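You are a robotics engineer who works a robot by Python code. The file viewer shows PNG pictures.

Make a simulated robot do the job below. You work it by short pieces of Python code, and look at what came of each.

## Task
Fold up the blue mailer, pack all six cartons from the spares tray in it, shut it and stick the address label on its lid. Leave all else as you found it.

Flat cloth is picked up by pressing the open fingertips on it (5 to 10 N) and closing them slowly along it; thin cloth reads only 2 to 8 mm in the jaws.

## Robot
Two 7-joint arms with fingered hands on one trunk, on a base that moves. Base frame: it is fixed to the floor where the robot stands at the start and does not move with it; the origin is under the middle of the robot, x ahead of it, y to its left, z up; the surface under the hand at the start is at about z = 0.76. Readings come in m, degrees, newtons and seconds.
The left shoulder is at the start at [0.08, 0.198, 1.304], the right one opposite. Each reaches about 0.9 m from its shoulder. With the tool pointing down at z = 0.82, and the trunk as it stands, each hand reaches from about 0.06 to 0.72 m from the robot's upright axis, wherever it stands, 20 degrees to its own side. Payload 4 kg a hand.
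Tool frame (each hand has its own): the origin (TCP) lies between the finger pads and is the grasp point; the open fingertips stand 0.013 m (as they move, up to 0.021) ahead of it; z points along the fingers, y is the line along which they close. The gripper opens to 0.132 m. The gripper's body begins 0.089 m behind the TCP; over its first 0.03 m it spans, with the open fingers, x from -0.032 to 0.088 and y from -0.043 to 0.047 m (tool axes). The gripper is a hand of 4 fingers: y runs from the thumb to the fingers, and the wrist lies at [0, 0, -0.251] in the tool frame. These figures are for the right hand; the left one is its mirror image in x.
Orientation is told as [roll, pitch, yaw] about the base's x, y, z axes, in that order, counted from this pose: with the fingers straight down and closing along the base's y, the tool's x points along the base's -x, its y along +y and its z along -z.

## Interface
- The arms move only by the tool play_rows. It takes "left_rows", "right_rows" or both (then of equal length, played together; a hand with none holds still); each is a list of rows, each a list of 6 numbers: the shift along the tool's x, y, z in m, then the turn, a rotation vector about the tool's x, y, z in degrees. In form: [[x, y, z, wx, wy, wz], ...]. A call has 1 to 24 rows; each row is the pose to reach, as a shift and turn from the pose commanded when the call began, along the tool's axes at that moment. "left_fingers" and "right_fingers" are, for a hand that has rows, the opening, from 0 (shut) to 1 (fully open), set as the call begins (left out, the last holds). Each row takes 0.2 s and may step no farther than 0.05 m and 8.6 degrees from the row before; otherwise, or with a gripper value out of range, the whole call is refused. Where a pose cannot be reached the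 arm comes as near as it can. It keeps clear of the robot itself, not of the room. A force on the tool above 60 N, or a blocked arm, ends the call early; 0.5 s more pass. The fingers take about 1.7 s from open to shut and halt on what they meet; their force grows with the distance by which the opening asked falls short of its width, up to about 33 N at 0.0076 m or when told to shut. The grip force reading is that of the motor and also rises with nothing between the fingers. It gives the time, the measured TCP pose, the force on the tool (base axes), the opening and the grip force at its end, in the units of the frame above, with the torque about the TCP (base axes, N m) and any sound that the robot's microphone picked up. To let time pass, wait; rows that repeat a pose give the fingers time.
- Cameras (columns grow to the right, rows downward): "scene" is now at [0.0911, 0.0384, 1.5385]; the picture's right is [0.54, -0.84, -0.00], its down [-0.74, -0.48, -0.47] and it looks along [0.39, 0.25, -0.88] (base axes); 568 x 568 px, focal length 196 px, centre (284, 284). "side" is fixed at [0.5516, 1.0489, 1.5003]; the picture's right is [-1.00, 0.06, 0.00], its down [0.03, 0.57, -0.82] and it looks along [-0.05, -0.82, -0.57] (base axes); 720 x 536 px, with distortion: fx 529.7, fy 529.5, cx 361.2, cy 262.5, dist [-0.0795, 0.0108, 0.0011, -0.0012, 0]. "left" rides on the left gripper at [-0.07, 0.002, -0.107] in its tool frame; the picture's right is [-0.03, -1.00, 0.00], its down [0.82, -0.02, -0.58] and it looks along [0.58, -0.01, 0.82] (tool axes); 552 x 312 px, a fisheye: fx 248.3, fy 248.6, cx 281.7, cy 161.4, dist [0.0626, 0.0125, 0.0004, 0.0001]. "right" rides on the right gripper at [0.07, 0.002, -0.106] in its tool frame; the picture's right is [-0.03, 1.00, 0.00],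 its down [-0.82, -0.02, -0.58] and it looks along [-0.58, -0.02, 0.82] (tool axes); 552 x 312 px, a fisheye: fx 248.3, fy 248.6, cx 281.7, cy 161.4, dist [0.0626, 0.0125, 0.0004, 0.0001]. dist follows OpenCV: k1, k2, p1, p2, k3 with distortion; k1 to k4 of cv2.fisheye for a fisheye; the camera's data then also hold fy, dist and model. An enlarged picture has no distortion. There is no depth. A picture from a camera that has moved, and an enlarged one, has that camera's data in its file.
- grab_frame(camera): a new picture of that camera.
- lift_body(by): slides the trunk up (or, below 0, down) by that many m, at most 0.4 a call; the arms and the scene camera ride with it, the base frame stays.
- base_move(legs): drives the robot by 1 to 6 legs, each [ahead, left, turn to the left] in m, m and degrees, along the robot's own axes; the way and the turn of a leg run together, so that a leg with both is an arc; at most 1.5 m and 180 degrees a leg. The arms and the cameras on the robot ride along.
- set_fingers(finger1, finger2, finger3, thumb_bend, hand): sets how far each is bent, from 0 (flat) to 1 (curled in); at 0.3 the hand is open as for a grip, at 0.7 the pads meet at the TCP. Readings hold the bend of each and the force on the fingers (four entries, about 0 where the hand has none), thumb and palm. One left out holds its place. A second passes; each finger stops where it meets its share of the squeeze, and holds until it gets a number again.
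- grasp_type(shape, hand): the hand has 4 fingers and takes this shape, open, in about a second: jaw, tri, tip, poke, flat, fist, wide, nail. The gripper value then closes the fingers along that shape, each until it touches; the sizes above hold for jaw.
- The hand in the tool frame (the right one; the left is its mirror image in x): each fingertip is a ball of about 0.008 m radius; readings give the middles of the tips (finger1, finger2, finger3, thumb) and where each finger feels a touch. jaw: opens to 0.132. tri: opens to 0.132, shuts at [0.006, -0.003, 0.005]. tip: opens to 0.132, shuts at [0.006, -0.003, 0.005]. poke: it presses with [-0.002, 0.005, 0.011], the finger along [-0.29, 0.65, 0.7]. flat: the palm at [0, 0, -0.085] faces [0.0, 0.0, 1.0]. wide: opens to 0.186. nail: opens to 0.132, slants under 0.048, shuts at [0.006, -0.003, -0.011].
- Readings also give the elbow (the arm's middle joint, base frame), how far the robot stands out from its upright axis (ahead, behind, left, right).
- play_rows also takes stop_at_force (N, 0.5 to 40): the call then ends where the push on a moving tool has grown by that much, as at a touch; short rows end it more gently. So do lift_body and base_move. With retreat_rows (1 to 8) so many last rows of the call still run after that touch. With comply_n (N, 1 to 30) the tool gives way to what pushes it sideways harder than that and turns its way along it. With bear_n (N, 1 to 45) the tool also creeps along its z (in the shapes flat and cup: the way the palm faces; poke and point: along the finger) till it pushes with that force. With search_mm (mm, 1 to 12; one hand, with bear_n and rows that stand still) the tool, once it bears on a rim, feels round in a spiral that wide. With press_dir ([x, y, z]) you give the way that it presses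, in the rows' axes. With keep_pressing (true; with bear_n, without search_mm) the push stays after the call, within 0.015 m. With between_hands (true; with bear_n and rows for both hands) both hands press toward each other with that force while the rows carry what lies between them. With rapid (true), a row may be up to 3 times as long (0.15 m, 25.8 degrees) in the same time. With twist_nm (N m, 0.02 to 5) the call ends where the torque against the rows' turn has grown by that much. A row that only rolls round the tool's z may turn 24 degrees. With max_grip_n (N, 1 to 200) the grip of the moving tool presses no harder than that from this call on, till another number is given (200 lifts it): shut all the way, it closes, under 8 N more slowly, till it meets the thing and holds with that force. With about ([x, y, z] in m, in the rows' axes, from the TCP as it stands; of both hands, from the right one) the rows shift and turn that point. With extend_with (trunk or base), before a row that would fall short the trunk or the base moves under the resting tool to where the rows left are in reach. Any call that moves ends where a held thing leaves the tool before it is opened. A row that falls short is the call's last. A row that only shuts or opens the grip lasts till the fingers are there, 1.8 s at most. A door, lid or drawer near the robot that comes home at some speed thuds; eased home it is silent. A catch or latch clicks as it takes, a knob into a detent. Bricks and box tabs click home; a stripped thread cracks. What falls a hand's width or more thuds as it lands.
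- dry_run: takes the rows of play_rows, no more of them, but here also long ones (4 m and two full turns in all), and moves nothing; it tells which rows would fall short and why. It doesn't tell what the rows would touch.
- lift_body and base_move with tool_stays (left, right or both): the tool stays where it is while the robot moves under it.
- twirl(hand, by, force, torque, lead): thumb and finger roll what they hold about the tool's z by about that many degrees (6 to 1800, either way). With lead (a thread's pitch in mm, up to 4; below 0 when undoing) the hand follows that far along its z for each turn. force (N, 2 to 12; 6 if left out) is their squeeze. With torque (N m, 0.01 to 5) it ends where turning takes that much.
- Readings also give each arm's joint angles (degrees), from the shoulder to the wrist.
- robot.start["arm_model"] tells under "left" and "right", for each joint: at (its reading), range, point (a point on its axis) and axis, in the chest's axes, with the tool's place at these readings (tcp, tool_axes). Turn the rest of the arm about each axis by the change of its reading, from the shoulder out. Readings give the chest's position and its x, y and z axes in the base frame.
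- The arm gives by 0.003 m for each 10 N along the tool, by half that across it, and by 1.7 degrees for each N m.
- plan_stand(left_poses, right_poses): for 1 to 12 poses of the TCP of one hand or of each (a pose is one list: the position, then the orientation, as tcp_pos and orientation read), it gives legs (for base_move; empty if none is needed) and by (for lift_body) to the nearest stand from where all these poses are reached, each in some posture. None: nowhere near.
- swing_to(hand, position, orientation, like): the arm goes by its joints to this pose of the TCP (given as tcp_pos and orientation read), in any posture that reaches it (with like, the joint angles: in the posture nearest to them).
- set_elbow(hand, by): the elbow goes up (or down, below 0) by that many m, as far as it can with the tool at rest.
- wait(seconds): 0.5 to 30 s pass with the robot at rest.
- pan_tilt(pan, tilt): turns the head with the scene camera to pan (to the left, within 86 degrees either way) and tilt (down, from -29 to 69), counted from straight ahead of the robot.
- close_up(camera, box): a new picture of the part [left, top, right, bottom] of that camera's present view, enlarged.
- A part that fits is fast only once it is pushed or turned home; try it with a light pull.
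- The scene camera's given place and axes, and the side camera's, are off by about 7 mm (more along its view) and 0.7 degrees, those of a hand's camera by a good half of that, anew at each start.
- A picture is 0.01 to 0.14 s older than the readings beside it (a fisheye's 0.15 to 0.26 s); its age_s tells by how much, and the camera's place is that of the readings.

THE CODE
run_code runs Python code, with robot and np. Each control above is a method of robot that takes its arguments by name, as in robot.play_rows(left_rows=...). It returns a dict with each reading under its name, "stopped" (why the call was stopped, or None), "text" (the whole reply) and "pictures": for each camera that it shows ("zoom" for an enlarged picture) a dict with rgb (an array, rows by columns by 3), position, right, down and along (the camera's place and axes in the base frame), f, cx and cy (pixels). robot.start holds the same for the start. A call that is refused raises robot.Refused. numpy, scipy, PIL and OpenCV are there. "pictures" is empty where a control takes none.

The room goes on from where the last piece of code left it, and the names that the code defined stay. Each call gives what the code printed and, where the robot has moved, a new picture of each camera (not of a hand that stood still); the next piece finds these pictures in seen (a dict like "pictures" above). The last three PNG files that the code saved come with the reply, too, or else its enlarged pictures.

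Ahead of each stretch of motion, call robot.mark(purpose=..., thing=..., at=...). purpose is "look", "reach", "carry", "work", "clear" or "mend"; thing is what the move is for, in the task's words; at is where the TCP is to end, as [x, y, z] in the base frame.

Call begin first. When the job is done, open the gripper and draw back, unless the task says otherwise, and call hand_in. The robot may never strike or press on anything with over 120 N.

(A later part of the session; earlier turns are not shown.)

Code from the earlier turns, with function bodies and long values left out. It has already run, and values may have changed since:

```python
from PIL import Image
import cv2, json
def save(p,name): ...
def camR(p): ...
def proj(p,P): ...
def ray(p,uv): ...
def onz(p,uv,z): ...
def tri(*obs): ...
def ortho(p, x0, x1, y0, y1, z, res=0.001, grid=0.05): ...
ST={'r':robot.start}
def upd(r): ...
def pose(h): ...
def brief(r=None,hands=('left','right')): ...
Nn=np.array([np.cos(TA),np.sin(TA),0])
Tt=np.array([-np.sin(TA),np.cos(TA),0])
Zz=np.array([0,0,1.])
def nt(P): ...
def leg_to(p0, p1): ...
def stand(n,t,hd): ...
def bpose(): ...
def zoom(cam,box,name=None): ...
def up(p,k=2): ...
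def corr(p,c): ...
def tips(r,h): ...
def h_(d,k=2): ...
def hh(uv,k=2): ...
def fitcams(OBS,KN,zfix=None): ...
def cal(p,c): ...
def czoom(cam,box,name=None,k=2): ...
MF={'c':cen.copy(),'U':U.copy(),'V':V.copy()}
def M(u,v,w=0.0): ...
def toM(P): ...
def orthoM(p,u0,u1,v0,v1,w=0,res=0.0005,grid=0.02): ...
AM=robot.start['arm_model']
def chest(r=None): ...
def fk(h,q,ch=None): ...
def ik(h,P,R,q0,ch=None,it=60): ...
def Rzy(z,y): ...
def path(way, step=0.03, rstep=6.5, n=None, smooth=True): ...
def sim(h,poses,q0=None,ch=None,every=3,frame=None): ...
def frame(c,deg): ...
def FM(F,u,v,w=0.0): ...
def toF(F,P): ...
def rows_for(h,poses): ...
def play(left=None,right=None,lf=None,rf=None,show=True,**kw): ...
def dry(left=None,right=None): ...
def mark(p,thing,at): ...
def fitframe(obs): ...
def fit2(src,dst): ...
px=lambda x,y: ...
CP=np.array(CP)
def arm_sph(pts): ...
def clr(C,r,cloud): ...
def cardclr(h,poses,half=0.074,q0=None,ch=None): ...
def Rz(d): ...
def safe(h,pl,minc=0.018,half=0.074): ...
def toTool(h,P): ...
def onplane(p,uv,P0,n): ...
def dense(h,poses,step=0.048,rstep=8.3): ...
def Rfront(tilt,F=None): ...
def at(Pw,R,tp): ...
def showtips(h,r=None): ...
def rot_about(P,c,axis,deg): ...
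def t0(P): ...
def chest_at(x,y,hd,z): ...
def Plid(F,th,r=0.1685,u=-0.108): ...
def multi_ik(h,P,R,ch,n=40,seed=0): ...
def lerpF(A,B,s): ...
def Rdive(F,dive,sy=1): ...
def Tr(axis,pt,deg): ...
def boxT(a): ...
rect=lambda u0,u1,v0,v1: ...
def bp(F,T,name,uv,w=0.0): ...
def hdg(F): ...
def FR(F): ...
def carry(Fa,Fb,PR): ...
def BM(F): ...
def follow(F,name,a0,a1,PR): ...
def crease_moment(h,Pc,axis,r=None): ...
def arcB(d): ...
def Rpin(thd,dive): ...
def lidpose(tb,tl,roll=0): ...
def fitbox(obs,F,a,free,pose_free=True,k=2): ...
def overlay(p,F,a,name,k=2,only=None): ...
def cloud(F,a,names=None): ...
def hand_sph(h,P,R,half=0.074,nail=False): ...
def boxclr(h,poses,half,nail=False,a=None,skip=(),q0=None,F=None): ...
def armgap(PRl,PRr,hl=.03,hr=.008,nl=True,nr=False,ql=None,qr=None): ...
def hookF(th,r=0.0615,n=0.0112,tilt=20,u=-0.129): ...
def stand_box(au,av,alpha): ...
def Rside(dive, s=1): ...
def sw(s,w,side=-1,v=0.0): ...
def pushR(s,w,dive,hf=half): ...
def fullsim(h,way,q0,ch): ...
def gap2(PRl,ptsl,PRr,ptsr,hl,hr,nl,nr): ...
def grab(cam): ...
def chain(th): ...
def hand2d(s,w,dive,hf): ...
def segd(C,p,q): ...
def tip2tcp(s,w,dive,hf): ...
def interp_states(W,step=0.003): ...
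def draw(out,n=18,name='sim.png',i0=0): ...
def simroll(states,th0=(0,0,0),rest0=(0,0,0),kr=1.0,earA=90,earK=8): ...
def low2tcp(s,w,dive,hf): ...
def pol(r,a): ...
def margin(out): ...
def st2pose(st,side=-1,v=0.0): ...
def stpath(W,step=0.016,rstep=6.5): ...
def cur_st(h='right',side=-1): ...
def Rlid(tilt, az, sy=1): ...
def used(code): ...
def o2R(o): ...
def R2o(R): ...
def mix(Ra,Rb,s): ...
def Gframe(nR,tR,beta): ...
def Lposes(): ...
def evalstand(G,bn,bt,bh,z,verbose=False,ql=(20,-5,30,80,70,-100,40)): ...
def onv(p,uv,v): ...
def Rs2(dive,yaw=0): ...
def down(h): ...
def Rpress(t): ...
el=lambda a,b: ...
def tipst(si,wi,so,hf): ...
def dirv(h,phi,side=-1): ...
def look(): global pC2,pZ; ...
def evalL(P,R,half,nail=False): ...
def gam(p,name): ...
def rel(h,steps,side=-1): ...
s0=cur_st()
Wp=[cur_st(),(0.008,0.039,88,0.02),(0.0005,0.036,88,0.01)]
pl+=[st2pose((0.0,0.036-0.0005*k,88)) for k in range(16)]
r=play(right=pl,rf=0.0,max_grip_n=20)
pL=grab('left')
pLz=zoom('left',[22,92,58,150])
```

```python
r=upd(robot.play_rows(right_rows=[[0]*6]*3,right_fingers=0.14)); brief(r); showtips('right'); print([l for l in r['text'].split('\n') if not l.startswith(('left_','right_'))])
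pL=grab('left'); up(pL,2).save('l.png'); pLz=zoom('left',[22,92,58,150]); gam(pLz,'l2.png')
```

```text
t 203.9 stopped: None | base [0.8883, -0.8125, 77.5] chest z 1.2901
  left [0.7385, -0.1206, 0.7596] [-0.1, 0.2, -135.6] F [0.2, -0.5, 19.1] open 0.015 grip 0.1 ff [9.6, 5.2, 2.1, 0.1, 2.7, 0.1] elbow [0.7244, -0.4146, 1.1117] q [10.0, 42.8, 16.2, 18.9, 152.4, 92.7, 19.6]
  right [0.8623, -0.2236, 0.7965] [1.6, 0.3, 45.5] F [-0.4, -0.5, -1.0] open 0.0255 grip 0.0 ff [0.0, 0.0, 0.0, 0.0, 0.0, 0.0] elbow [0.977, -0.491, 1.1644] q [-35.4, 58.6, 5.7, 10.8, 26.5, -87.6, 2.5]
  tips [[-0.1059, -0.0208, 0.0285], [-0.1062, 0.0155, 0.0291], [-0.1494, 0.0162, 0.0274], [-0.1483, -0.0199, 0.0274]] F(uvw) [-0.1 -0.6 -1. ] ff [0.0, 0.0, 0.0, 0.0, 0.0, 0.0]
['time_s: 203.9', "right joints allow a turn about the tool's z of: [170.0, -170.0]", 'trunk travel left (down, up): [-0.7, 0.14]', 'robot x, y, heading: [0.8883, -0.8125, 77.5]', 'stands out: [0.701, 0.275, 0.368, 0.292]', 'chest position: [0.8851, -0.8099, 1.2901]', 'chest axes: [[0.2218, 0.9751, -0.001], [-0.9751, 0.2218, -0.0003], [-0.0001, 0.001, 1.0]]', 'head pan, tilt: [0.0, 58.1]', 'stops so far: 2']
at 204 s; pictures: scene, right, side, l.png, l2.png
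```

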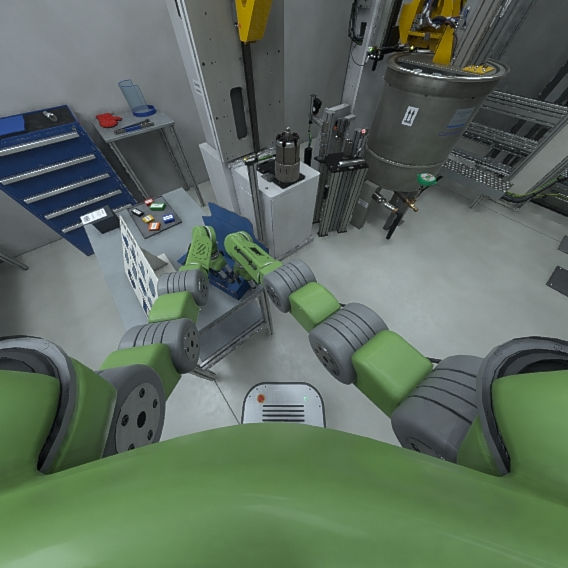

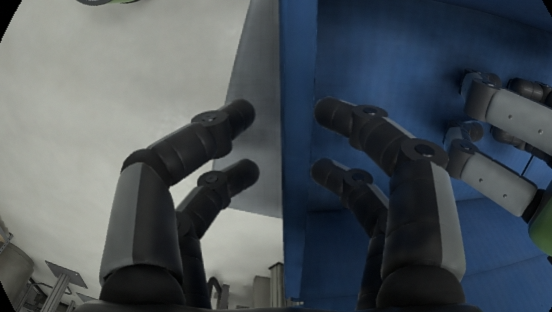

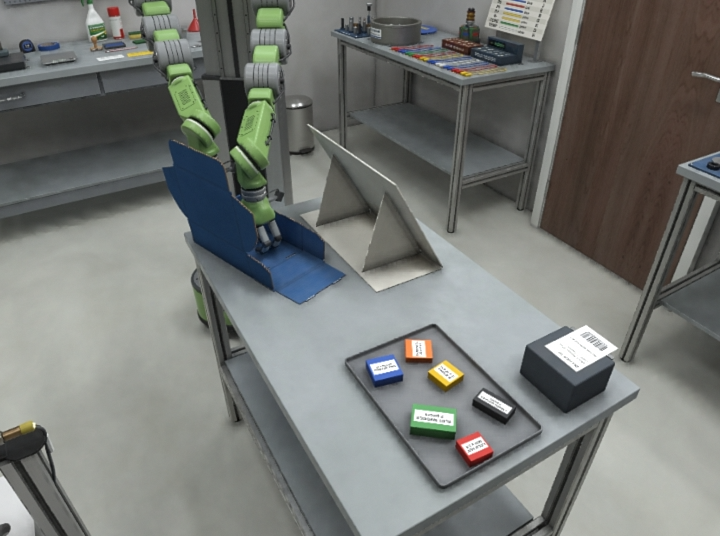

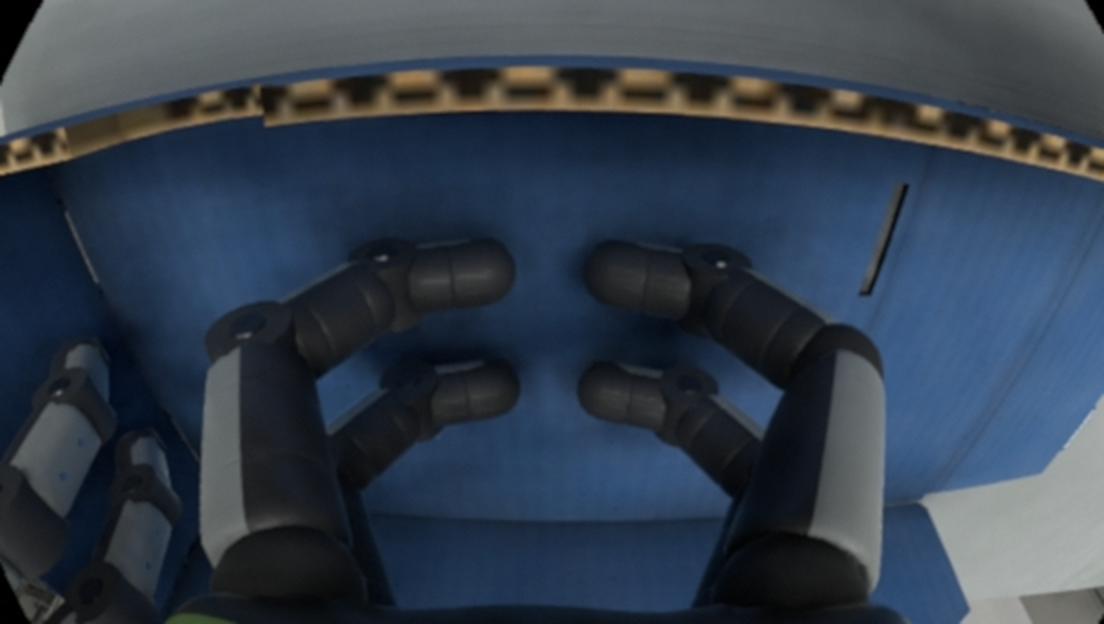

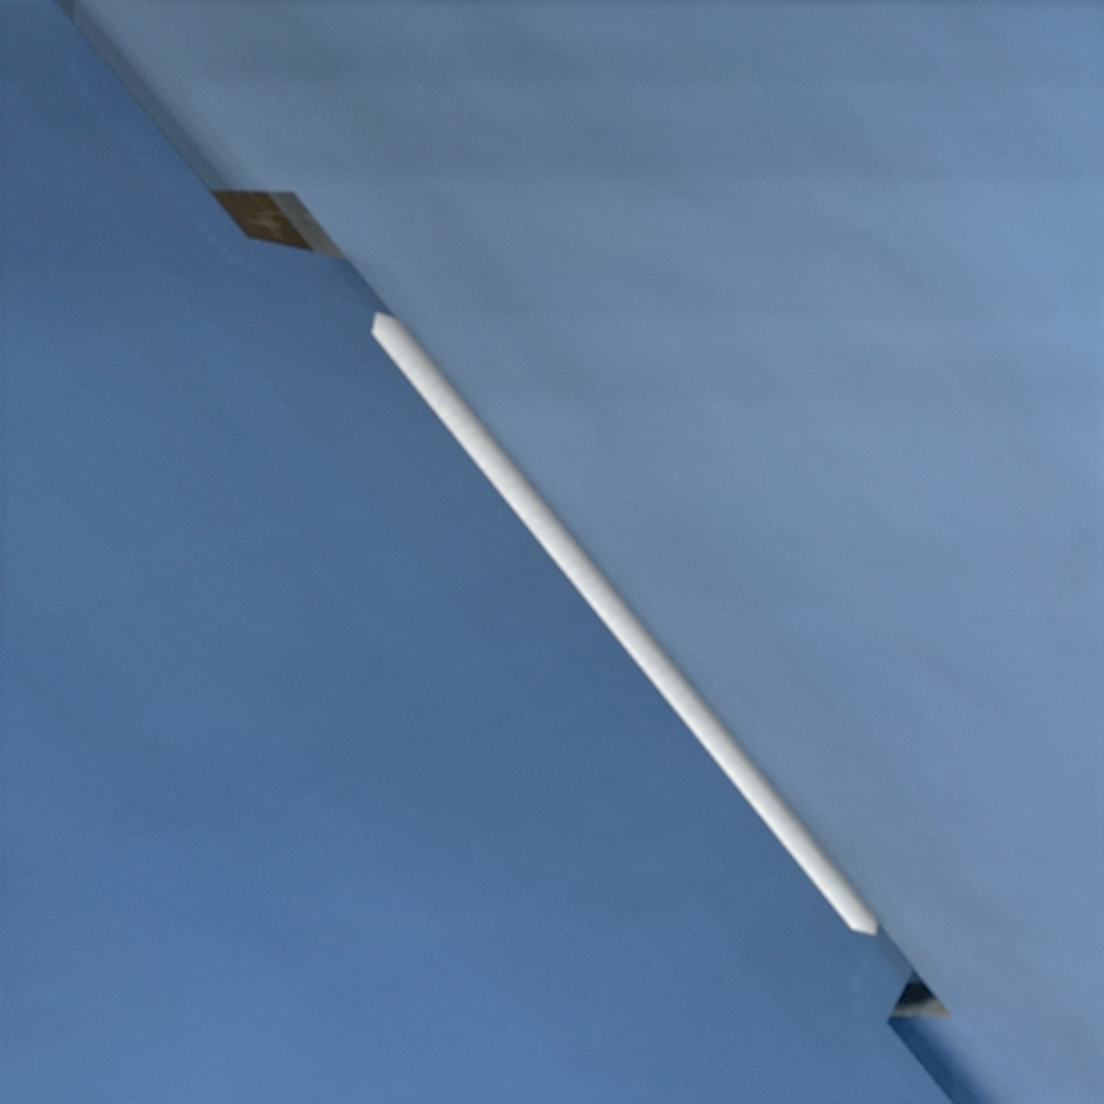

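```python
pl=rel('right',[(0.002,0.02),(0.002,0.042),(-0.002,0.060),(-0.011,0.064),(-0.0138,0.060),(-0.0138,0.054)])
mark('work','blue mailer, spine of right wall',pl[-1][0])
r=play(right=pl,show=False); showtips('right')
r=upd(robot.play_rows(right_rows=[[0]*6]*6,bear_n=25,press_dir=dirv('right',0),keep_pressing=True)); brief(r); showtips('right'); print([l for l in r['text'].split('\n') if not l.startswith(('left_','right_'))])
pLz=zoom('left',[22,92,58,150]); gam(pLz,'l2.png'); pZ=czoom('right',[240,40,380,200],'z.png')
```

```text
tips [[-0.1189, -0.0198, 0.082], [-0.1175, 0.0157, 0.0823], [-0.1603, 0.0162, 0.0809], [-0.1589, -0.0199, 0.0808]] F(uvw) [-0.1 -0.6  2.9] ff [2.9, 0.5, 0.1, 0.0, 0.0, 0.0]
  touch [[0.0176, 0.0186, 0.0136], [-0.0181, 0.0182, 0.0122], None, None]
t 207.2 stopped: None | base [0.8883, -0.8125, 77.5] chest z 1.2927
  left [0.7384, -0.1206, 0.7598] [-0.3, 0.4, -135.6] F [-0.1, 4.7, 16.8] open 0.0155 grip 0.1 ff [9.7, 3.5, 3.6, 0.1, 0.3, 0.0] elbow [0.7241, -0.4131, 1.1125] q [10.0, 44.6, 12.4, 20.4, 152.7, 91.9, 20.0]
  right [0.8673, -0.2257, 0.8442] [3.5, 0.4, 45.0] F [-3.0, 0.2, 24.5] open 0.0254 grip 0.0 ff [23.3, 0.2, 0.0, 0.1, 0.0, 0.0] elbow [0.9923, -0.5142, 1.1351] q [-34.6, 41.5, 26.3, 20.8, 34.2, -103.4, 9.1]
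  tips [[-0.1145, -0.0194, 0.0793], [-0.1115, 0.0175, 0.0769], [-0.1543, 0.018, 0.0744], [-0.1538, -0.0186, 0.074]] F(uvw) [ 2.3 -2.  24.5] ff [23.3, 0.2, 0.0, 0.1, 0.0, 0.0]
  touch [[0.0178, 0.0151, 0.0098], None, None, None]
['time_s: 207.2', "right joints allow a turn about the tool's z of: [160.0, -180.0]", 'trunk travel left (down, up): [-0.7, 0.14]', 'robot x, y, heading: [0.8883, -0.8125, 77.5]', 'stands out: [0.701, 0.275, 0.369, 0.292]', 'chest position: [0.8854, -0.8124, 1.2927]', 'chest axes: [[0.2219, 0.9751, 0.0011], [-0.9751, 0.2219, 0.0], [-0.0002, -0.0011, 1.0]]', 'head pan, tilt: [0.0, 58.1]', 'heard: click, click', 'stops so far: 2']
at 207 s; pictures: scene, right, side, l2.png, z.png
```

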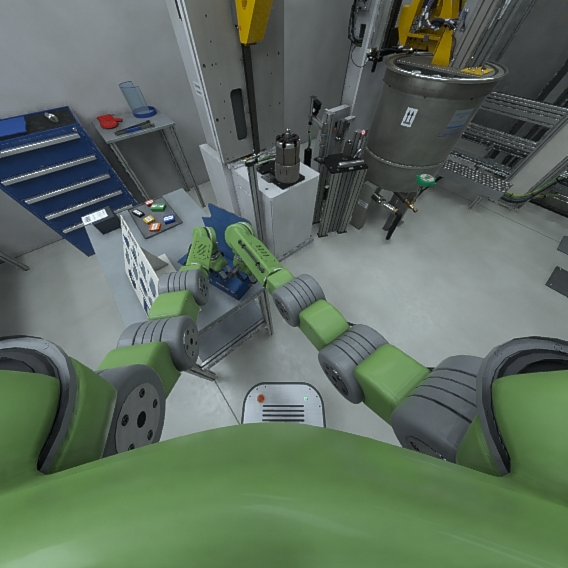

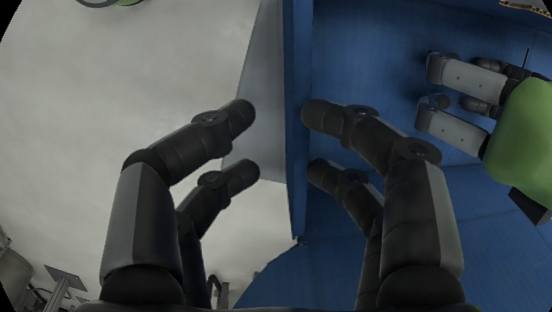

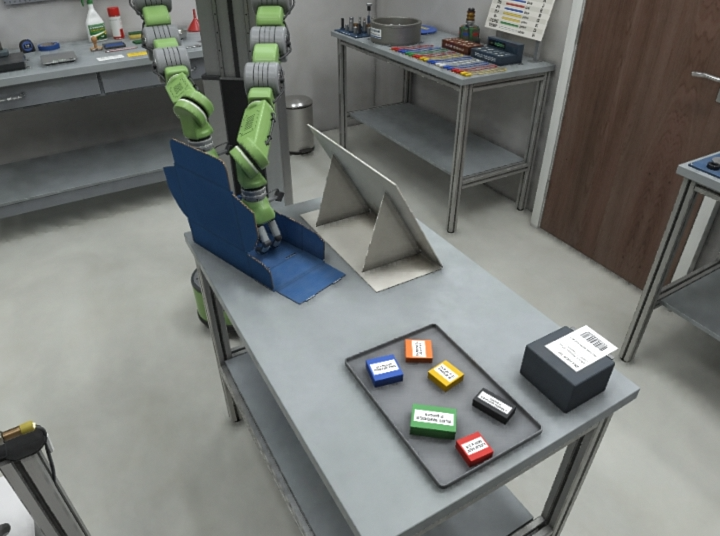

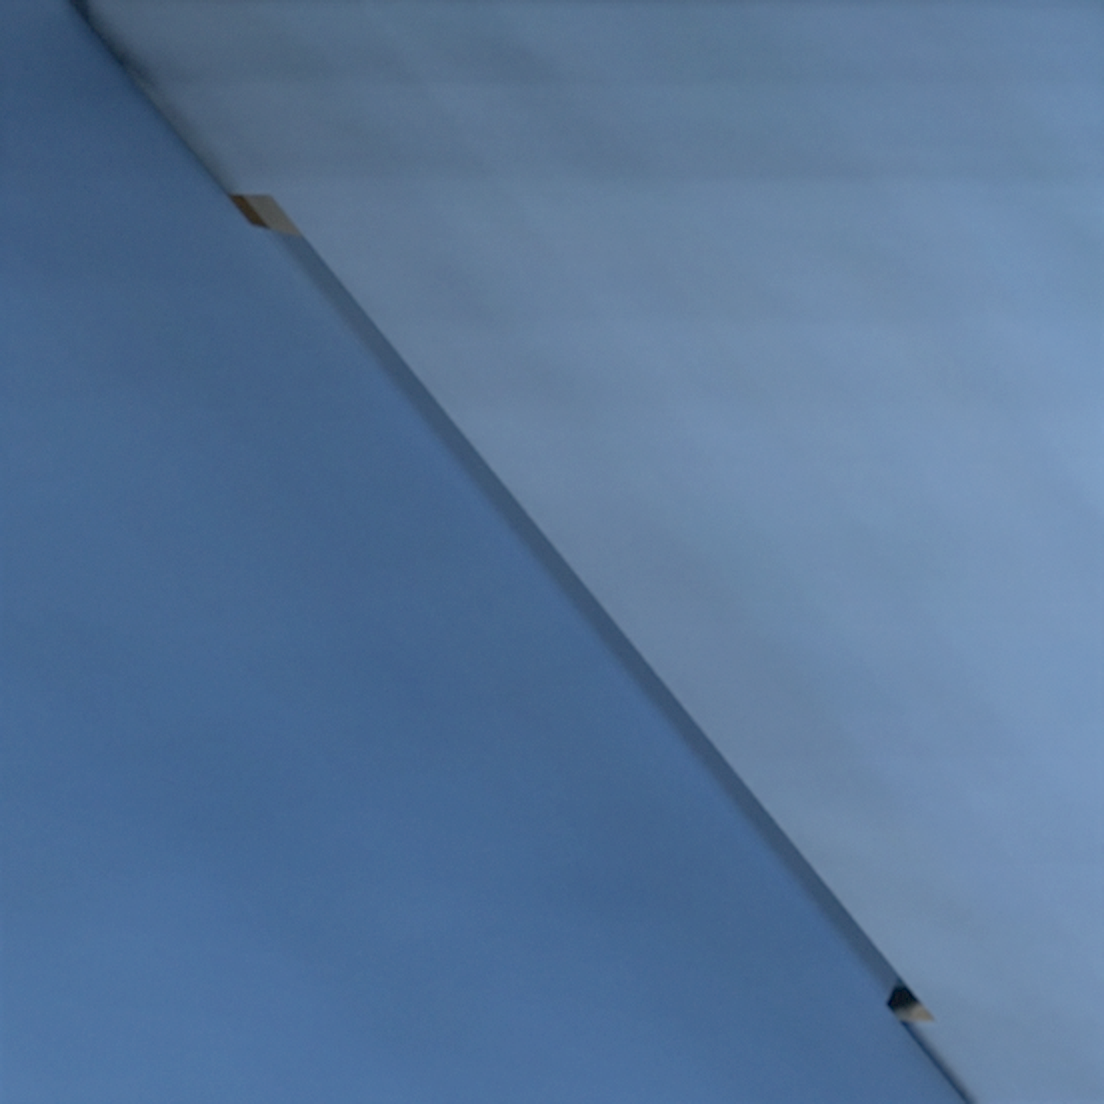

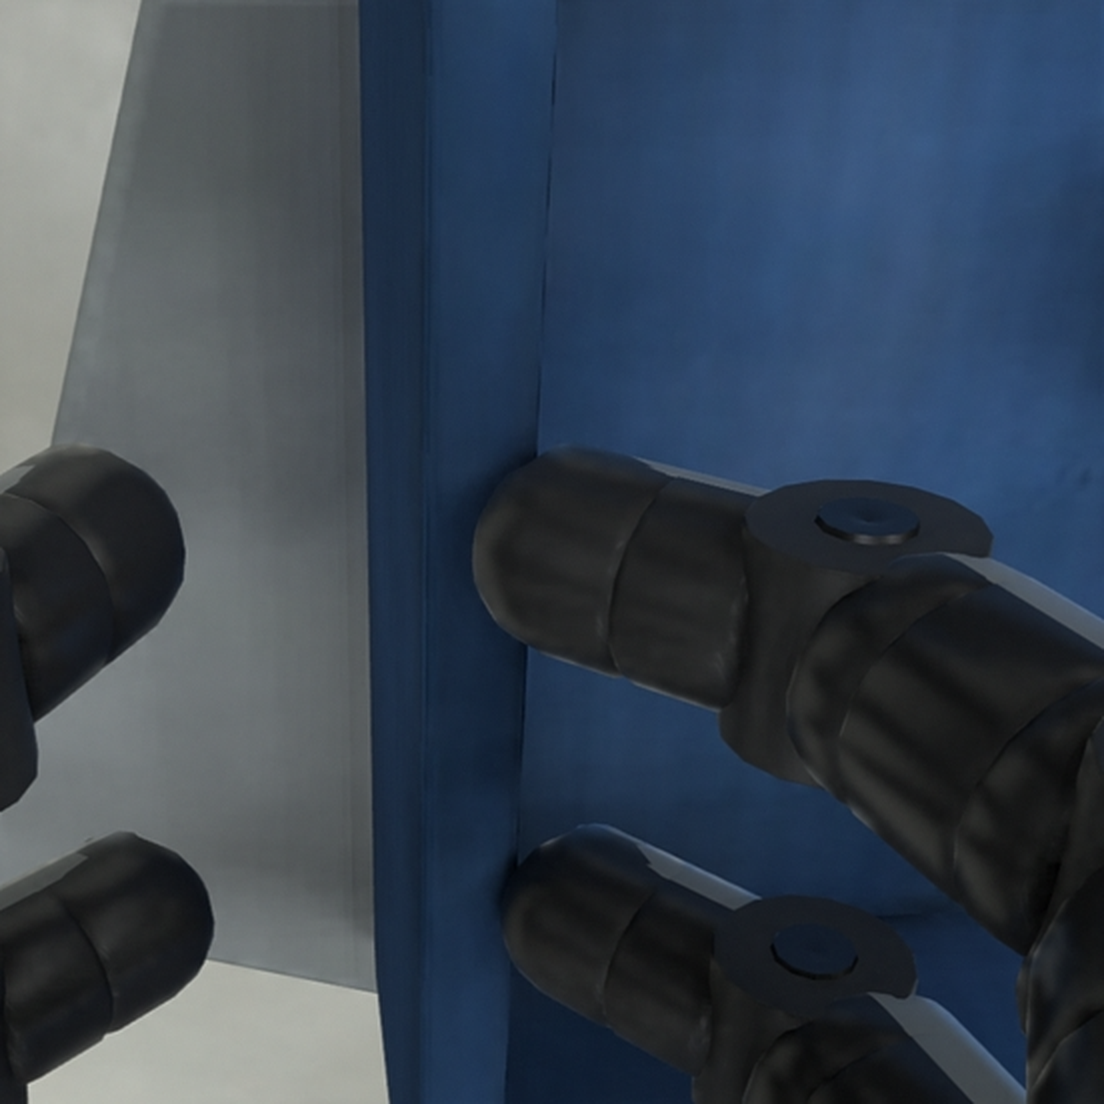

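```python
pA=czoom('side',[150,110,660,536])
print(pA['rgb'].shape)
def topmap(p,z,name,nr=(0.1,0.85),tr=(-0.7,0.5),res=0.001):
    tt=np.arange(tr[1],tr[0],-res); nn=np.arange(nr[1],nr[0],-res); TT,NN=np.meshgrid(tt,nn)
    P=NN[...,None]*Nn+TT[...,None]*Tt+np.array([0,0,z]); uv=proj(p,P.reshape(-1,3)).reshape(*TT.shape,2).astype(np.float32)
    im=cv2.remap(np.ascontiguousarray(p['rgb']),uv[...,0],uv[...,1],cv2.INTER_CUBIC)
    for t in np.arange(np.ceil(tr[0]*10)/10,tr[1],0.1):
        x=int((tr[1]-t)/res); cv2.line(im,(x,0),(x,im.shape[0]),(255,255,0),1); cv2.putText(im,'%.1f'%t,(x+2,12),0,0.45,(255,0,0),1)
    for n in np.arange(np.ceil(nr[0]*10)/10,nr[1],0.1):
        y=int((nr[1]-n)/res); cv2.line(im,(0,y),(im.shape[1],y),(255,255,0),1); cv2.putText(im,'%.1f'%n,(2,y-2),0,0.45,(255,0,0),1)
    Image.fromarray(im).save(name)
topmap(pA,0.7607,'map.png')
pB=czoom('side',[330,300,650,500],'b.png')
```

```text
(540, 720, 3)
at 207 s; pictures: map.png, b.png
```

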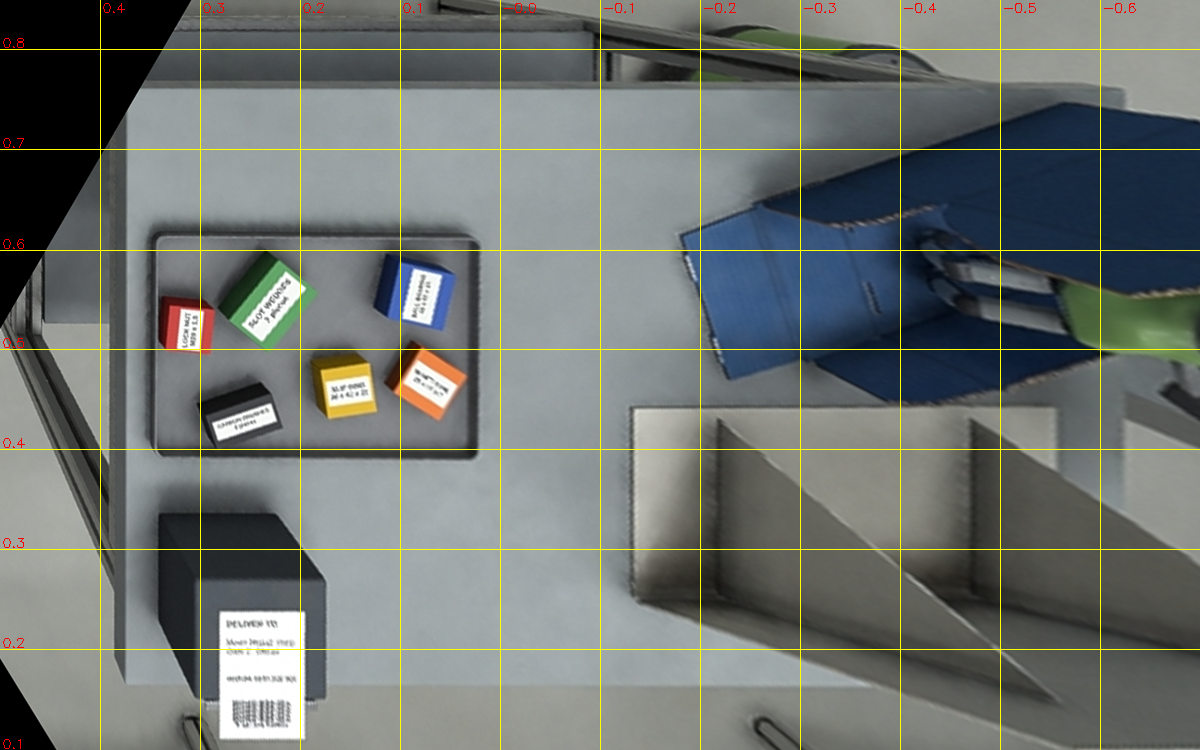

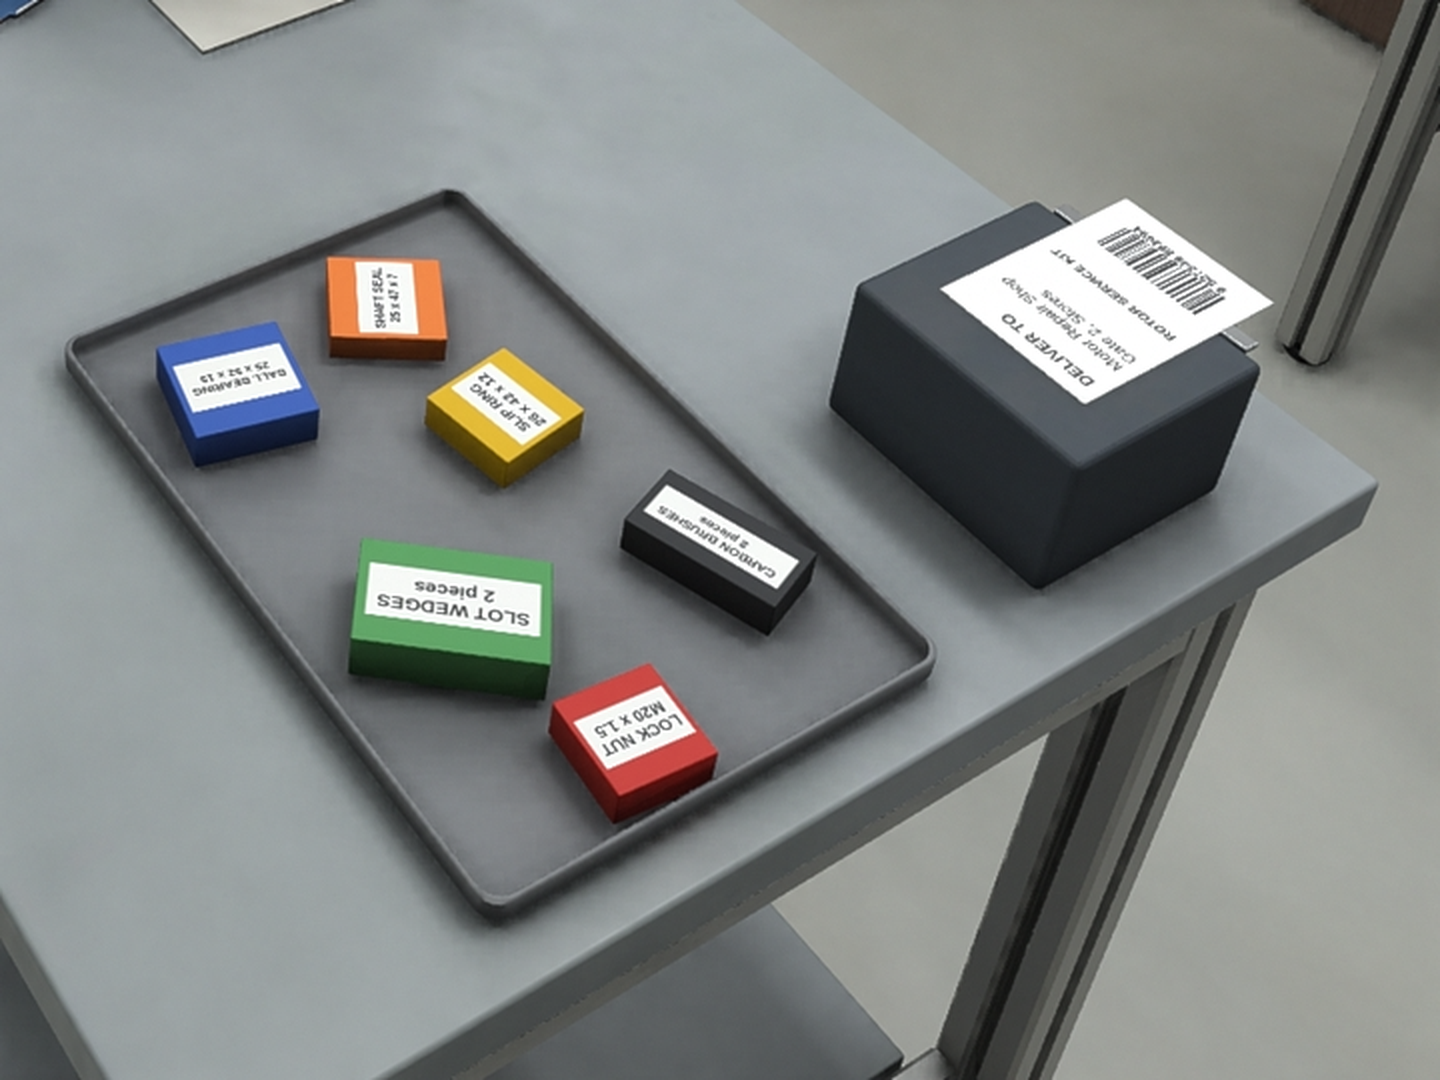

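```python
pF=czoom('scene',[120,110,420,410],'f.png')
pG=czoom('scene',[225,130,345,270],'g.png')
pW=grab('scene')
def floormap(p,z,name,nr=(0.0,2.0),tr=(-1.4,0.8),res=0.002):
    tt=np.arange(tr[1],tr[0],-res); nn=np.arange(nr[1],nr[0],-res); TT,NN=np.meshgrid(tt,nn)
    P=NN[...,None]*Nn+TT[...,None]*Tt+np.array([0,0,z]); uv=proj(p,P.reshape(-1,3)).reshape(*TT.shape,2).astype(np.float32)
    im=cv2.remap(np.ascontiguousarray(p['rgb']),uv[...,0],uv[...,1],cv2.INTER_CUBIC)
    for t in np.arange(np.ceil(tr[0]*5)/5,tr[1],0.2):
        x=int((tr[1]-t)/res); cv2.line(im,(x,0),(x,im.shape[0]),(255,255,0),1); cv2.putText(im,'%.1f'%t,(x+2,12),0,0.45,(255,0,0),1)
    for n in np.arange(np.ceil(nr[0]*5)/5,nr[1],0.2):
        y=int((nr[1]-n)/res); cv2.line(im,(0,y),(im.shape[1],y),(255,255,0),1); cv2.putText(im,'%.1f'%n,(2,y-2),0,0.45,(255,0,0),1)
    Image.fromarray(im).save(name)
floormap(pF,0.0,'map.png')
```

```text
at 207 s; pictures: f.png, g.png, map.png
```

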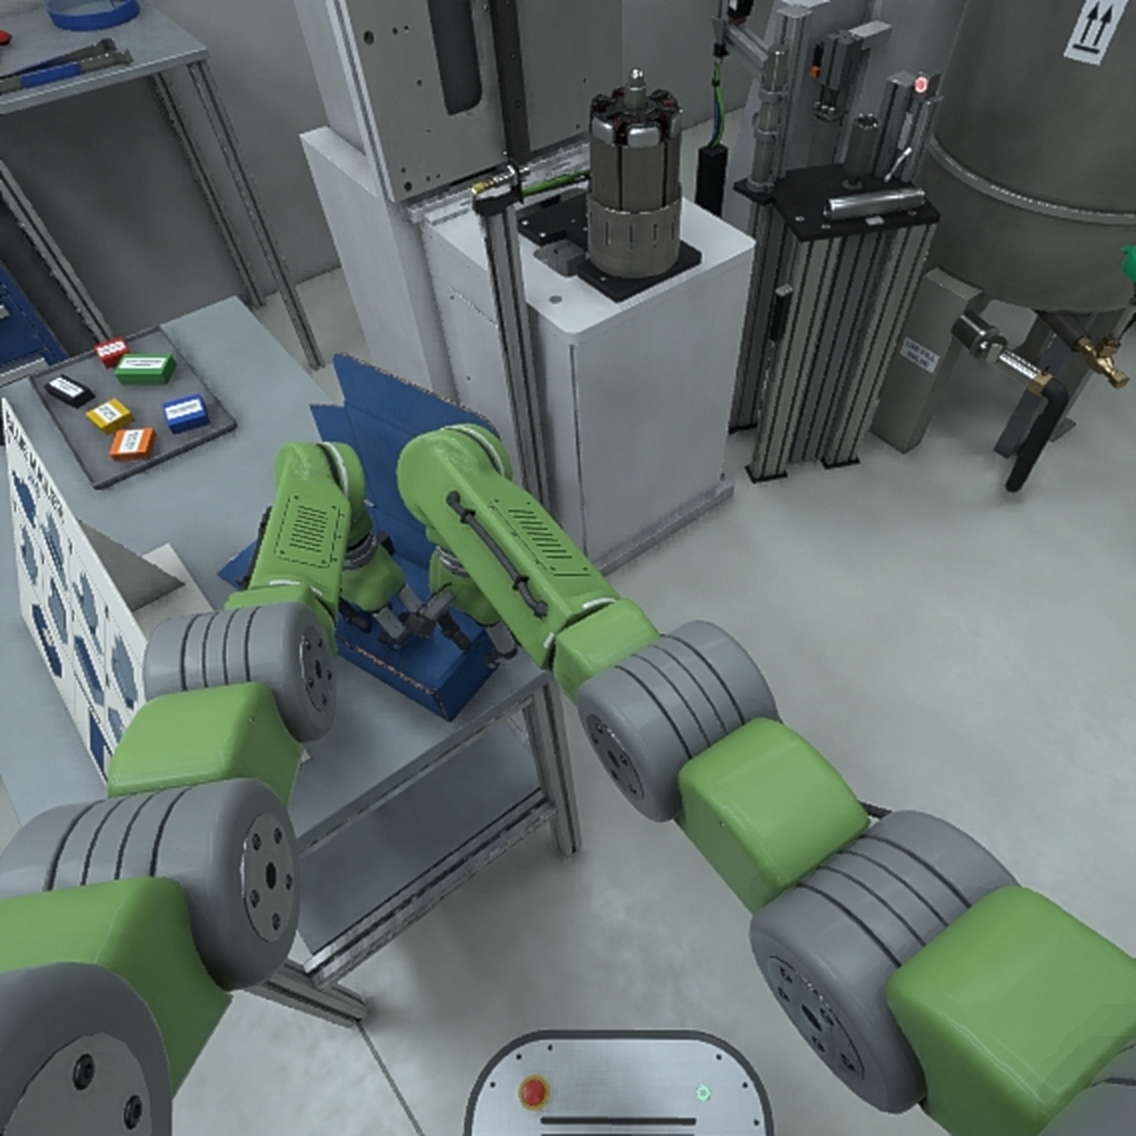

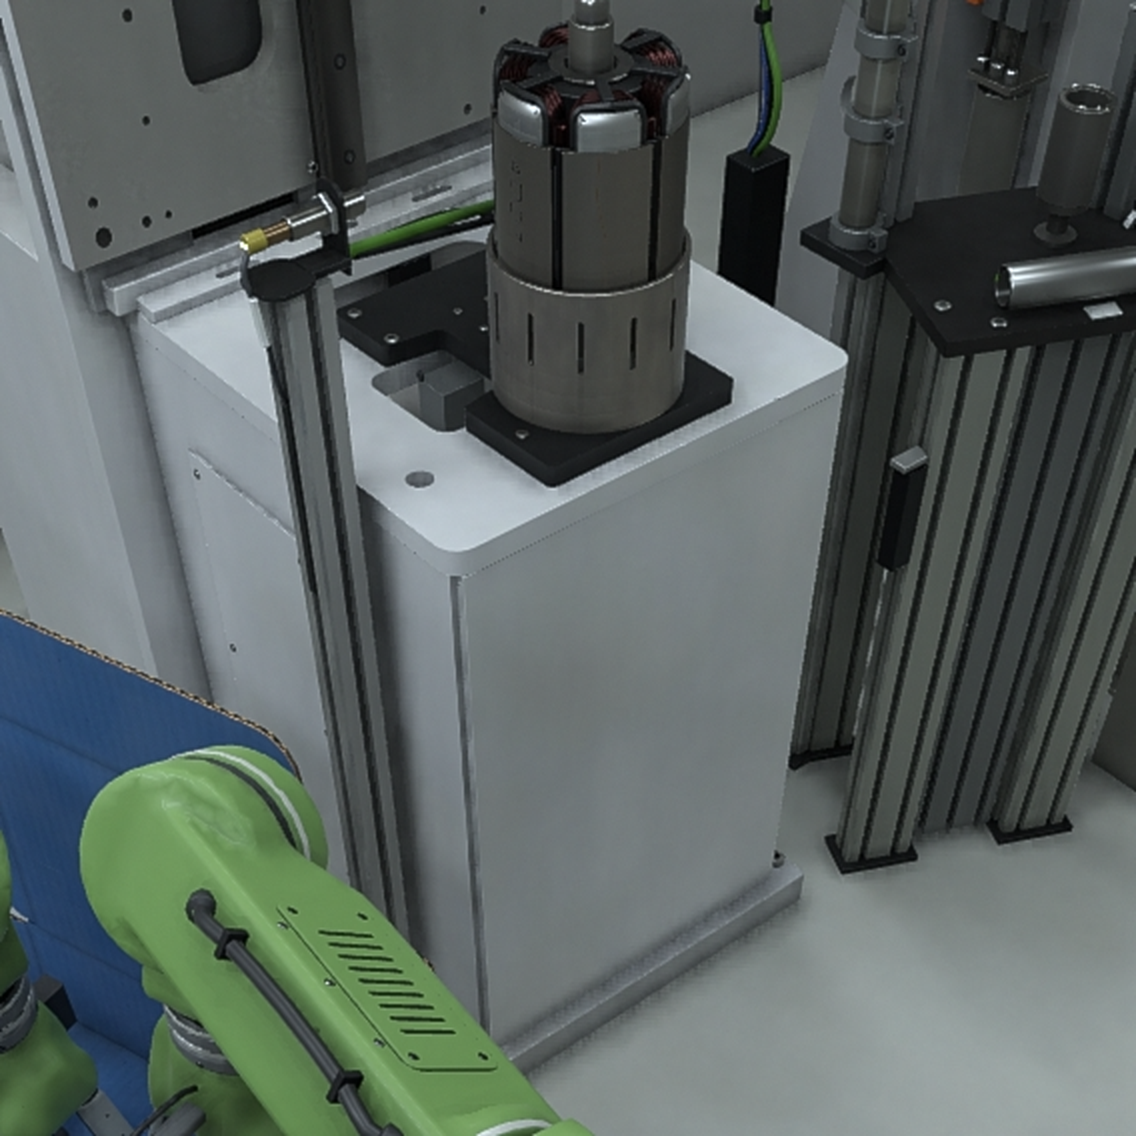

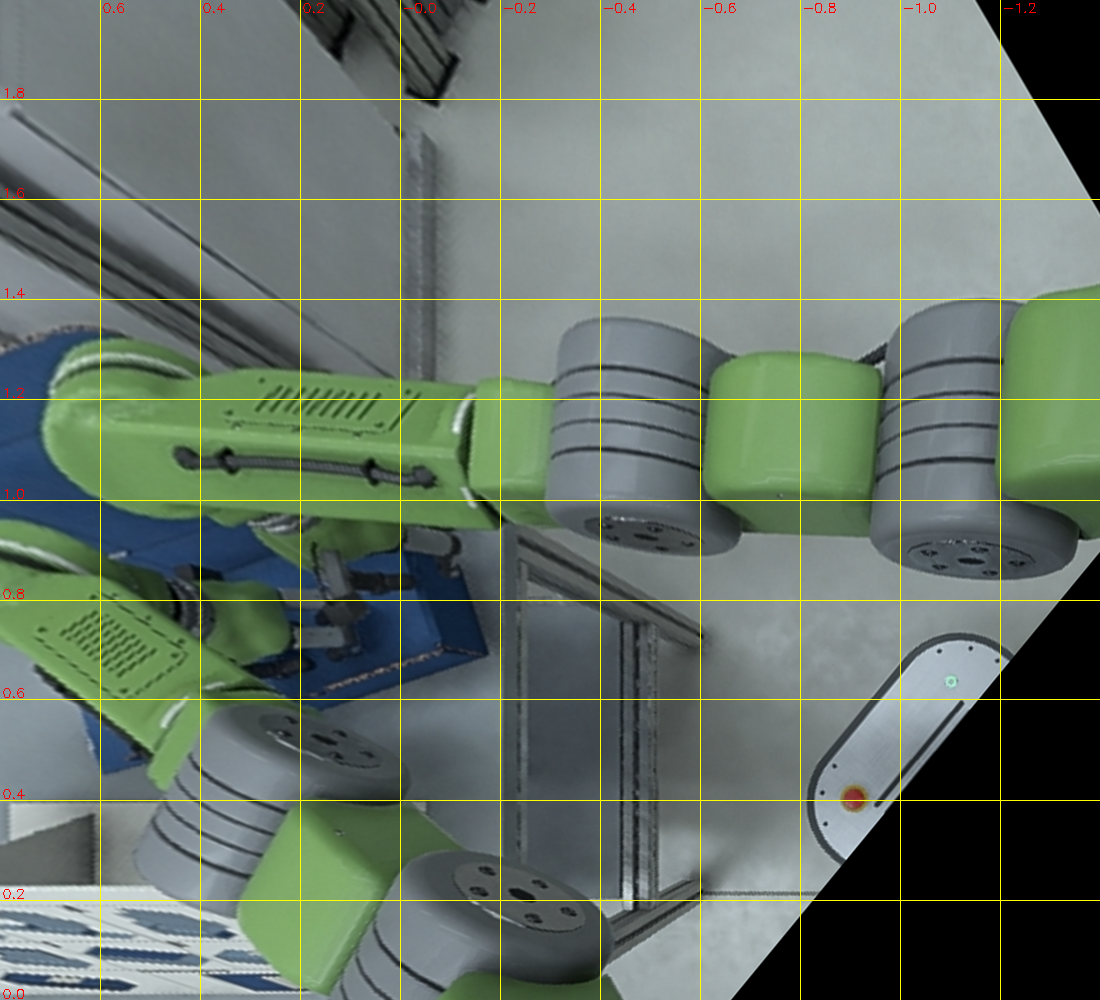

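```python
for h in ('left','right'):
    print(h,AM[h]['range'],np.round(AM[h]['axis'],2).tolist(),np.round(AM[h]['point'],3).tolist(),AM[h]['at'],AM[h]['tcp'])
Gt=Gframe(0.725,-0.47,42)
print(evalstand(Gt,0.85,-1.07,127,1.30,True))
```

```text
left [[-107.0, 107.0], [-66.0, 124.0], [-26.0, 95.0], [2.0, 147.0], [-164.0, 164.0], [-164.0, 164.0], [-172.0, 172.0]] [[-0.0, -0.0, 1.0], [0.64, -0.77, 0.0], [0.64, -0.77, 0.0], [0.64, -0.77, 0.0], [-0.68, -0.56, -0.47], [-0.79, -0.35, 0.5], [-0.0, -0.0, 1.0]] [[0.077, 0.196, 0.1], [0.077, 0.196, 0.0], [-0.006, 0.128, -0.129], [0.112, 0.225, -0.209], [0.191, 0.29, -0.194], [0.332, 0.407, -0.096], [0.332, 0.407, -0.166]] [39.49, -39.78, 89.73, 68.12, 105.86, 163.86, 156.37] [0.333, 0.4068, -0.3478]
right [[-107.0, 107.0], [-66.0, 124.0], [-26.0, 95.0], [2.0, 147.0], [-164.0, 164.0], [-164.0, 164.0], [-172.0, 172.0]] [[0.0, 0.0, -1.0], [0.28, -0.96, -0.0], [0.28, -0.96, -0.0], [0.28, -0.96, -0.0], [0.87, 0.25, 0.43], [0.66, 0.56, -0.5], [0.0, 0.0, -1.0]] [[0.077, -0.199, 0.1], [0.077, -0.199, 0.0], [0.192, -0.165, -0.117], [0.35, -0.12, -0.17], [0.449, -0.092, -0.16], [0.629, -0.04, -0.07], [0.629, -0.04, -0.14]] [-16.06, 45.57, 14.32, 55.56, 114.08, 154.78, 40.16] [0.63, -0.0394, -0.3218]
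0 [0.25 0.   0.07] [  12    3   30   64   89 -124   43] err 0.000 wr-sh 0.44 wr-axis 0.58 gap 0.239 card 0.111
1 [ 0.18 -0.    0.04] [   3    5   24   64   80 -110   39] err 0.000 wr-sh 0.43 wr-axis 0.55 gap 0.233 card 0.054
2 [ 0.115 -0.     0.041] [  -6    7   23   63   76 -101   41] err 0.000 wr-sh 0.44 wr-axis 0.54 gap 0.169 card 0.099
3 [ 0.165 -0.     0.047] [   1    4   25   64   80 -109   41] err 0.000 wr-sh 0.43 wr-axis 0.55 gap 0.218 card 0.103
4 [ 0.235 -0.     0.058] [  11    6   21   69   88 -120   -4] err 0.000 wr-sh 0.43 wr-axis 0.57 gap 0.240 card 0.133
5 [ 0.305 -0.     0.032] [  20   13   12   65   91 -126  -56] err 0.000 wr-sh 0.45 wr-axis 0.61 gap 0.251 card 0.177
6 [ 0.328  0.    -0.015] [  24   21    3   53   87 -119  -71] err 0.000 wr-sh 0.46 wr-axis 0.62 gap 0.264 card 0.185
7 [ 0.319 -0.    -0.049] [  23   29   -4   43   84 -109  -83] err 0.000 wr-sh 0.46 wr-axis 0.62 gap 0.274 card 0.180
8 [ 0.282  0.    -0.061] [  19   31   -6   38   84 -103  -88] err 0.000 wr-sh 0.45 wr-axis 0.61 gap 0.272 card 0.157
9 [ 0.276 -0.    -0.003] [  19   19    3   57   91 -116  -68] err 0.000 wr-sh 0.45 wr-axis 0.60 gap 0.257 card 0.153
10 [0.238 0.    0.043] [  14   13    9   67   94 -119  -55] err 0.000 wr-sh 0.44 wr-axis 0.59 gap 0.247 card 0.149
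11 [ 0.197 -0.     0.065] [   8   10   12   72   93 -116  -50] err 0.000 wr-sh 0.43 wr-axis 0.57 gap 0.237 card 0.137
12 [ 0.156 -0.     0.079] [   3   10   13   74   90 -112  -46] err 0.000 wr-sh 0.43 wr-axis 0.55 gap 0.197 card 0.128
13 [ 0.119 -0.     0.085] [  -5   10   15   76   81 -111  -39] err 0.000 wr-sh 0.44 wr-axis 0.54 gap 0.159 card 0.130
14 [0.112 0.    0.075] [ -14   13   18   76   66 -118  -26] err 0.000 wr-sh 0.46 wr-axis 0.53 gap 0.143 card 0.121
15 [ 0.109 -0.     0.058] [ -19   17   17   71   56 -121  -21] err 0.000 wr-sh 0.48 wr-axis 0.53 gap 0.137 card 0.111
16 [0.108 0.    0.039] [ -21   19   15   68   51 -119  -22] err 0.000 wr-sh 0.48 wr-axis 0.53 gap 0.134 card 0.107
17 [0.122 0.    0.034] [ -20   18   15   69   51 -119  -23] err 0.000 wr-sh 0.48 wr-axis 0.53 gap 0.148 card 0.107
{'er': np.float64(7.507781097174288e-06), 'dr': np.float64(0.48272772948187276), 'el': np.float64(0.00012378984894659978), 'dmin': np.float64(0.4319976007298942), 'dmax': np.float64(0.48315739429143106), 'j6': np.float64(-126.06788526327989), 'j5': np.float64(94.00794038781872), 'j7': (np.float64(-87.75854757209213), np.float64(43.242300558577504)), 'q2': np.float64(2.6084704753266648), 'qr': array([   9.59953426,    4.28829745,   56.92517732,   28.5730936 ,
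         39.74120931, -110.80178119,  -68.63191816])}
at 207 s; pictures: none, as the robot has not moved
```

```python
def W3(n,t,z): return n*Nn+t*Tt+z*Zz
BA=dict(front=89,back=89,eFR=90,eBR=90,AR=90,BR=90,CR=90)
PL0=pose('left'); print(nt(PL0[0]))
Lway=[PL0,(PL0[0]+0.11*Zz,PL0[1]),(W3(0.585,-0.47,0.99),Rz(5)@PL0[1]),(W3(0.50,-0.52,1.085),Rz(12)@PL0[1]),(W3(0.42,-0.56,1.10),Rz(18)@PL0[1])]
Lp=path(Lway,step=0.04)
o=boxclr('left',Lp,0.016,True,skip=('base',))
PRp=st2pose((0.002,0.042,87)); qRp,_=ik('right',*PRp,ST['r']['right_joint angles']); prp=fk('right',qRp)[2]
for (P,R),x in zip(Lp,o):
    C,r_=hand_sph('left',P,R,0.016,True); Ca,ra=arm_sph(x[2])
    print(nt(P),np.round(x[0]).astype(int),'card %.3f'%min(clr(C,r_,CP),clr(Ca,ra,CP)),'gap %.3f'%gap2((P,R),x[2],PRp,prp,0.016,0.012,True,False),'wr-sh %.2f'%np.linalg.norm((x[2][5]-x[2][1])[:2]))
qL1=o[-1][0]
p0=bpose(); p1=stand(0.85,-1.07,127); leg=leg_to(p0,p1); print(leg)
def legpose(p0,leg,s):
    th=np.radians(leg[2])*s; a=np.array(leg[:2])*s
    V=np.eye(2) if abs(th)<1e-6 else np.array([[np.sin(th),-(1-np.cos(th))],[1-np.cos(th),np.sin(th)]])/th
    d=V@a; h=np.radians(p0[2]); return (p0[0]+d[0]*np.cos(h)-d[1]*np.sin(h),p0[1]+d[0]*np.sin(h)+d[1]*np.cos(h),p0[2]+np.degrees(th))
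q=qRp
for s in np.linspace(0,1,7):
    b=legpose(p0,leg,s); ch=chest_at(*b,1.29); q,e=ik('right',*PRp,q,ch); pr_=fk('right',q,ch)[2]
    Pl,Rl_,pl_,_=fk('left',qL1,ch); C,r_=hand_sph('left',Pl,Rl_,0.016,True); Ca,ra=arm_sph(pl_)
    print(nt([b[0],b[1],0])[:2],round(b[2]-26.8),np.round(q).astype(int),'err %.3f wr-sh %.2f'%(e,np.linalg.norm((pr_[5]-pr_[1])[:2])),'left',nt(Pl),'card %.3f'%min(clr(C,r_,CP),clr(Ca,ra,CP)))
qRS=q; chS=ch
```

```text
[ 0.605 -0.441  0.76 ]
front37 front40 lid49 tuck54 tuck65 tuck80 tuck107 tuck143 tuck177 tuck210 tuck246 tuck285 | q [ 25  -9  95  38 106 164 -24] err 0.081
[ 0.605 -0.441  0.799] [ 10  39  23  22 149 101  16] card 0.091 gap 0.039 wr-sh 0.57
[ 0.605 -0.441  0.837] [ 10  35  31  23 145 109  12] card 0.099 gap 0.042 wr-sh 0.57
[ 0.605 -0.441  0.875] [ 10  34  38  23 141 116   9] card 0.110 gap 0.051 wr-sh 0.57
[ 0.601 -0.446  0.914] [ 10  31  46  23 137 124   6] card 0.111 gap 0.059 wr-sh 0.57
[ 0.594 -0.456  0.952] [ 10  27  55  22 132 132   2] card 0.112 gap 0.053 wr-sh 0.55
[ 0.586 -0.469  0.987] [ 10  24  64  21 126 139  -2] card 0.120 gap 0.037 wr-sh 0.54
[ 0.572 -0.481  1.019] [ 11  21  74  17 121 146  -6] card 0.128 gap 0.032 wr-sh 0.52
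[ 0.548 -0.495  1.051] [ 13  17  86  12 116 153 -11] card 0.116 gap 0.046 wr-sh 0.50
[ 0.519 -0.51   1.075] [ 15  12  95  11 106 163 -21] card 0.103 gap 0.072 wr-sh 0.47
[ 0.49  -0.526  1.088] [ 18  13  95  10 106 164 -22] card 0.089 gap 0.098 wr-sh 0.47
[ 0.457 -0.542  1.097] [ 21  13  95  10 106 164 -23] card 0.078 gap 0.127 wr-sh 0.47
[ 0.42 -0.56  1.1 ] [ 25  -9  95  38 106 164 -24] card 0.077 gap 0.160 wr-sh 0.42
[0.06923134164568961, -0.4551434084118993, 76.30000000000001]
[ 0.427 -1.126] 51 [-35  54   9  16  28 -91   5] err 0.000 wr-sh 0.60 left [ 0.434 -0.508  1.045] card 0.022
[ 0.496 -1.157] 63 [-30  43  22  18  30 -96  14] err 0.000 wr-sh 0.58 left [ 0.368 -0.553  1.045] card 0.023
[ 0.571 -1.173] 76 [ -25   31   34   21   31 -101   24] err 0.000 wr-sh 0.56 left [ 0.313 -0.611  1.045] card 0.084
[ 0.648 -1.171] 89 [ -20   20   46   24   33 -105   34] err 0.000 wr-sh 0.53 left [ 0.272 -0.68   1.045] card 0.154
[ 0.722 -1.153] 102 [ -16    7   56   29   34 -108   44] err 0.000 wr-sh 0.49 left [ 0.248 -0.757  1.045] card 0.222
[ 0.791 -1.118] 114 [ -11   -6   66   34   35 -111   54] err 0.000 wr-sh 0.45 left [ 0.241 -0.837  1.045] card 0.286
[ 0.85 -1.07] 127 [  -8  -20   75   40   36 -113   64] err 0.000 wr-sh 0.41 left [ 0.251 -0.916  1.045] card 0.348
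at 207 s; pictures: none, as the robot has not moved
```

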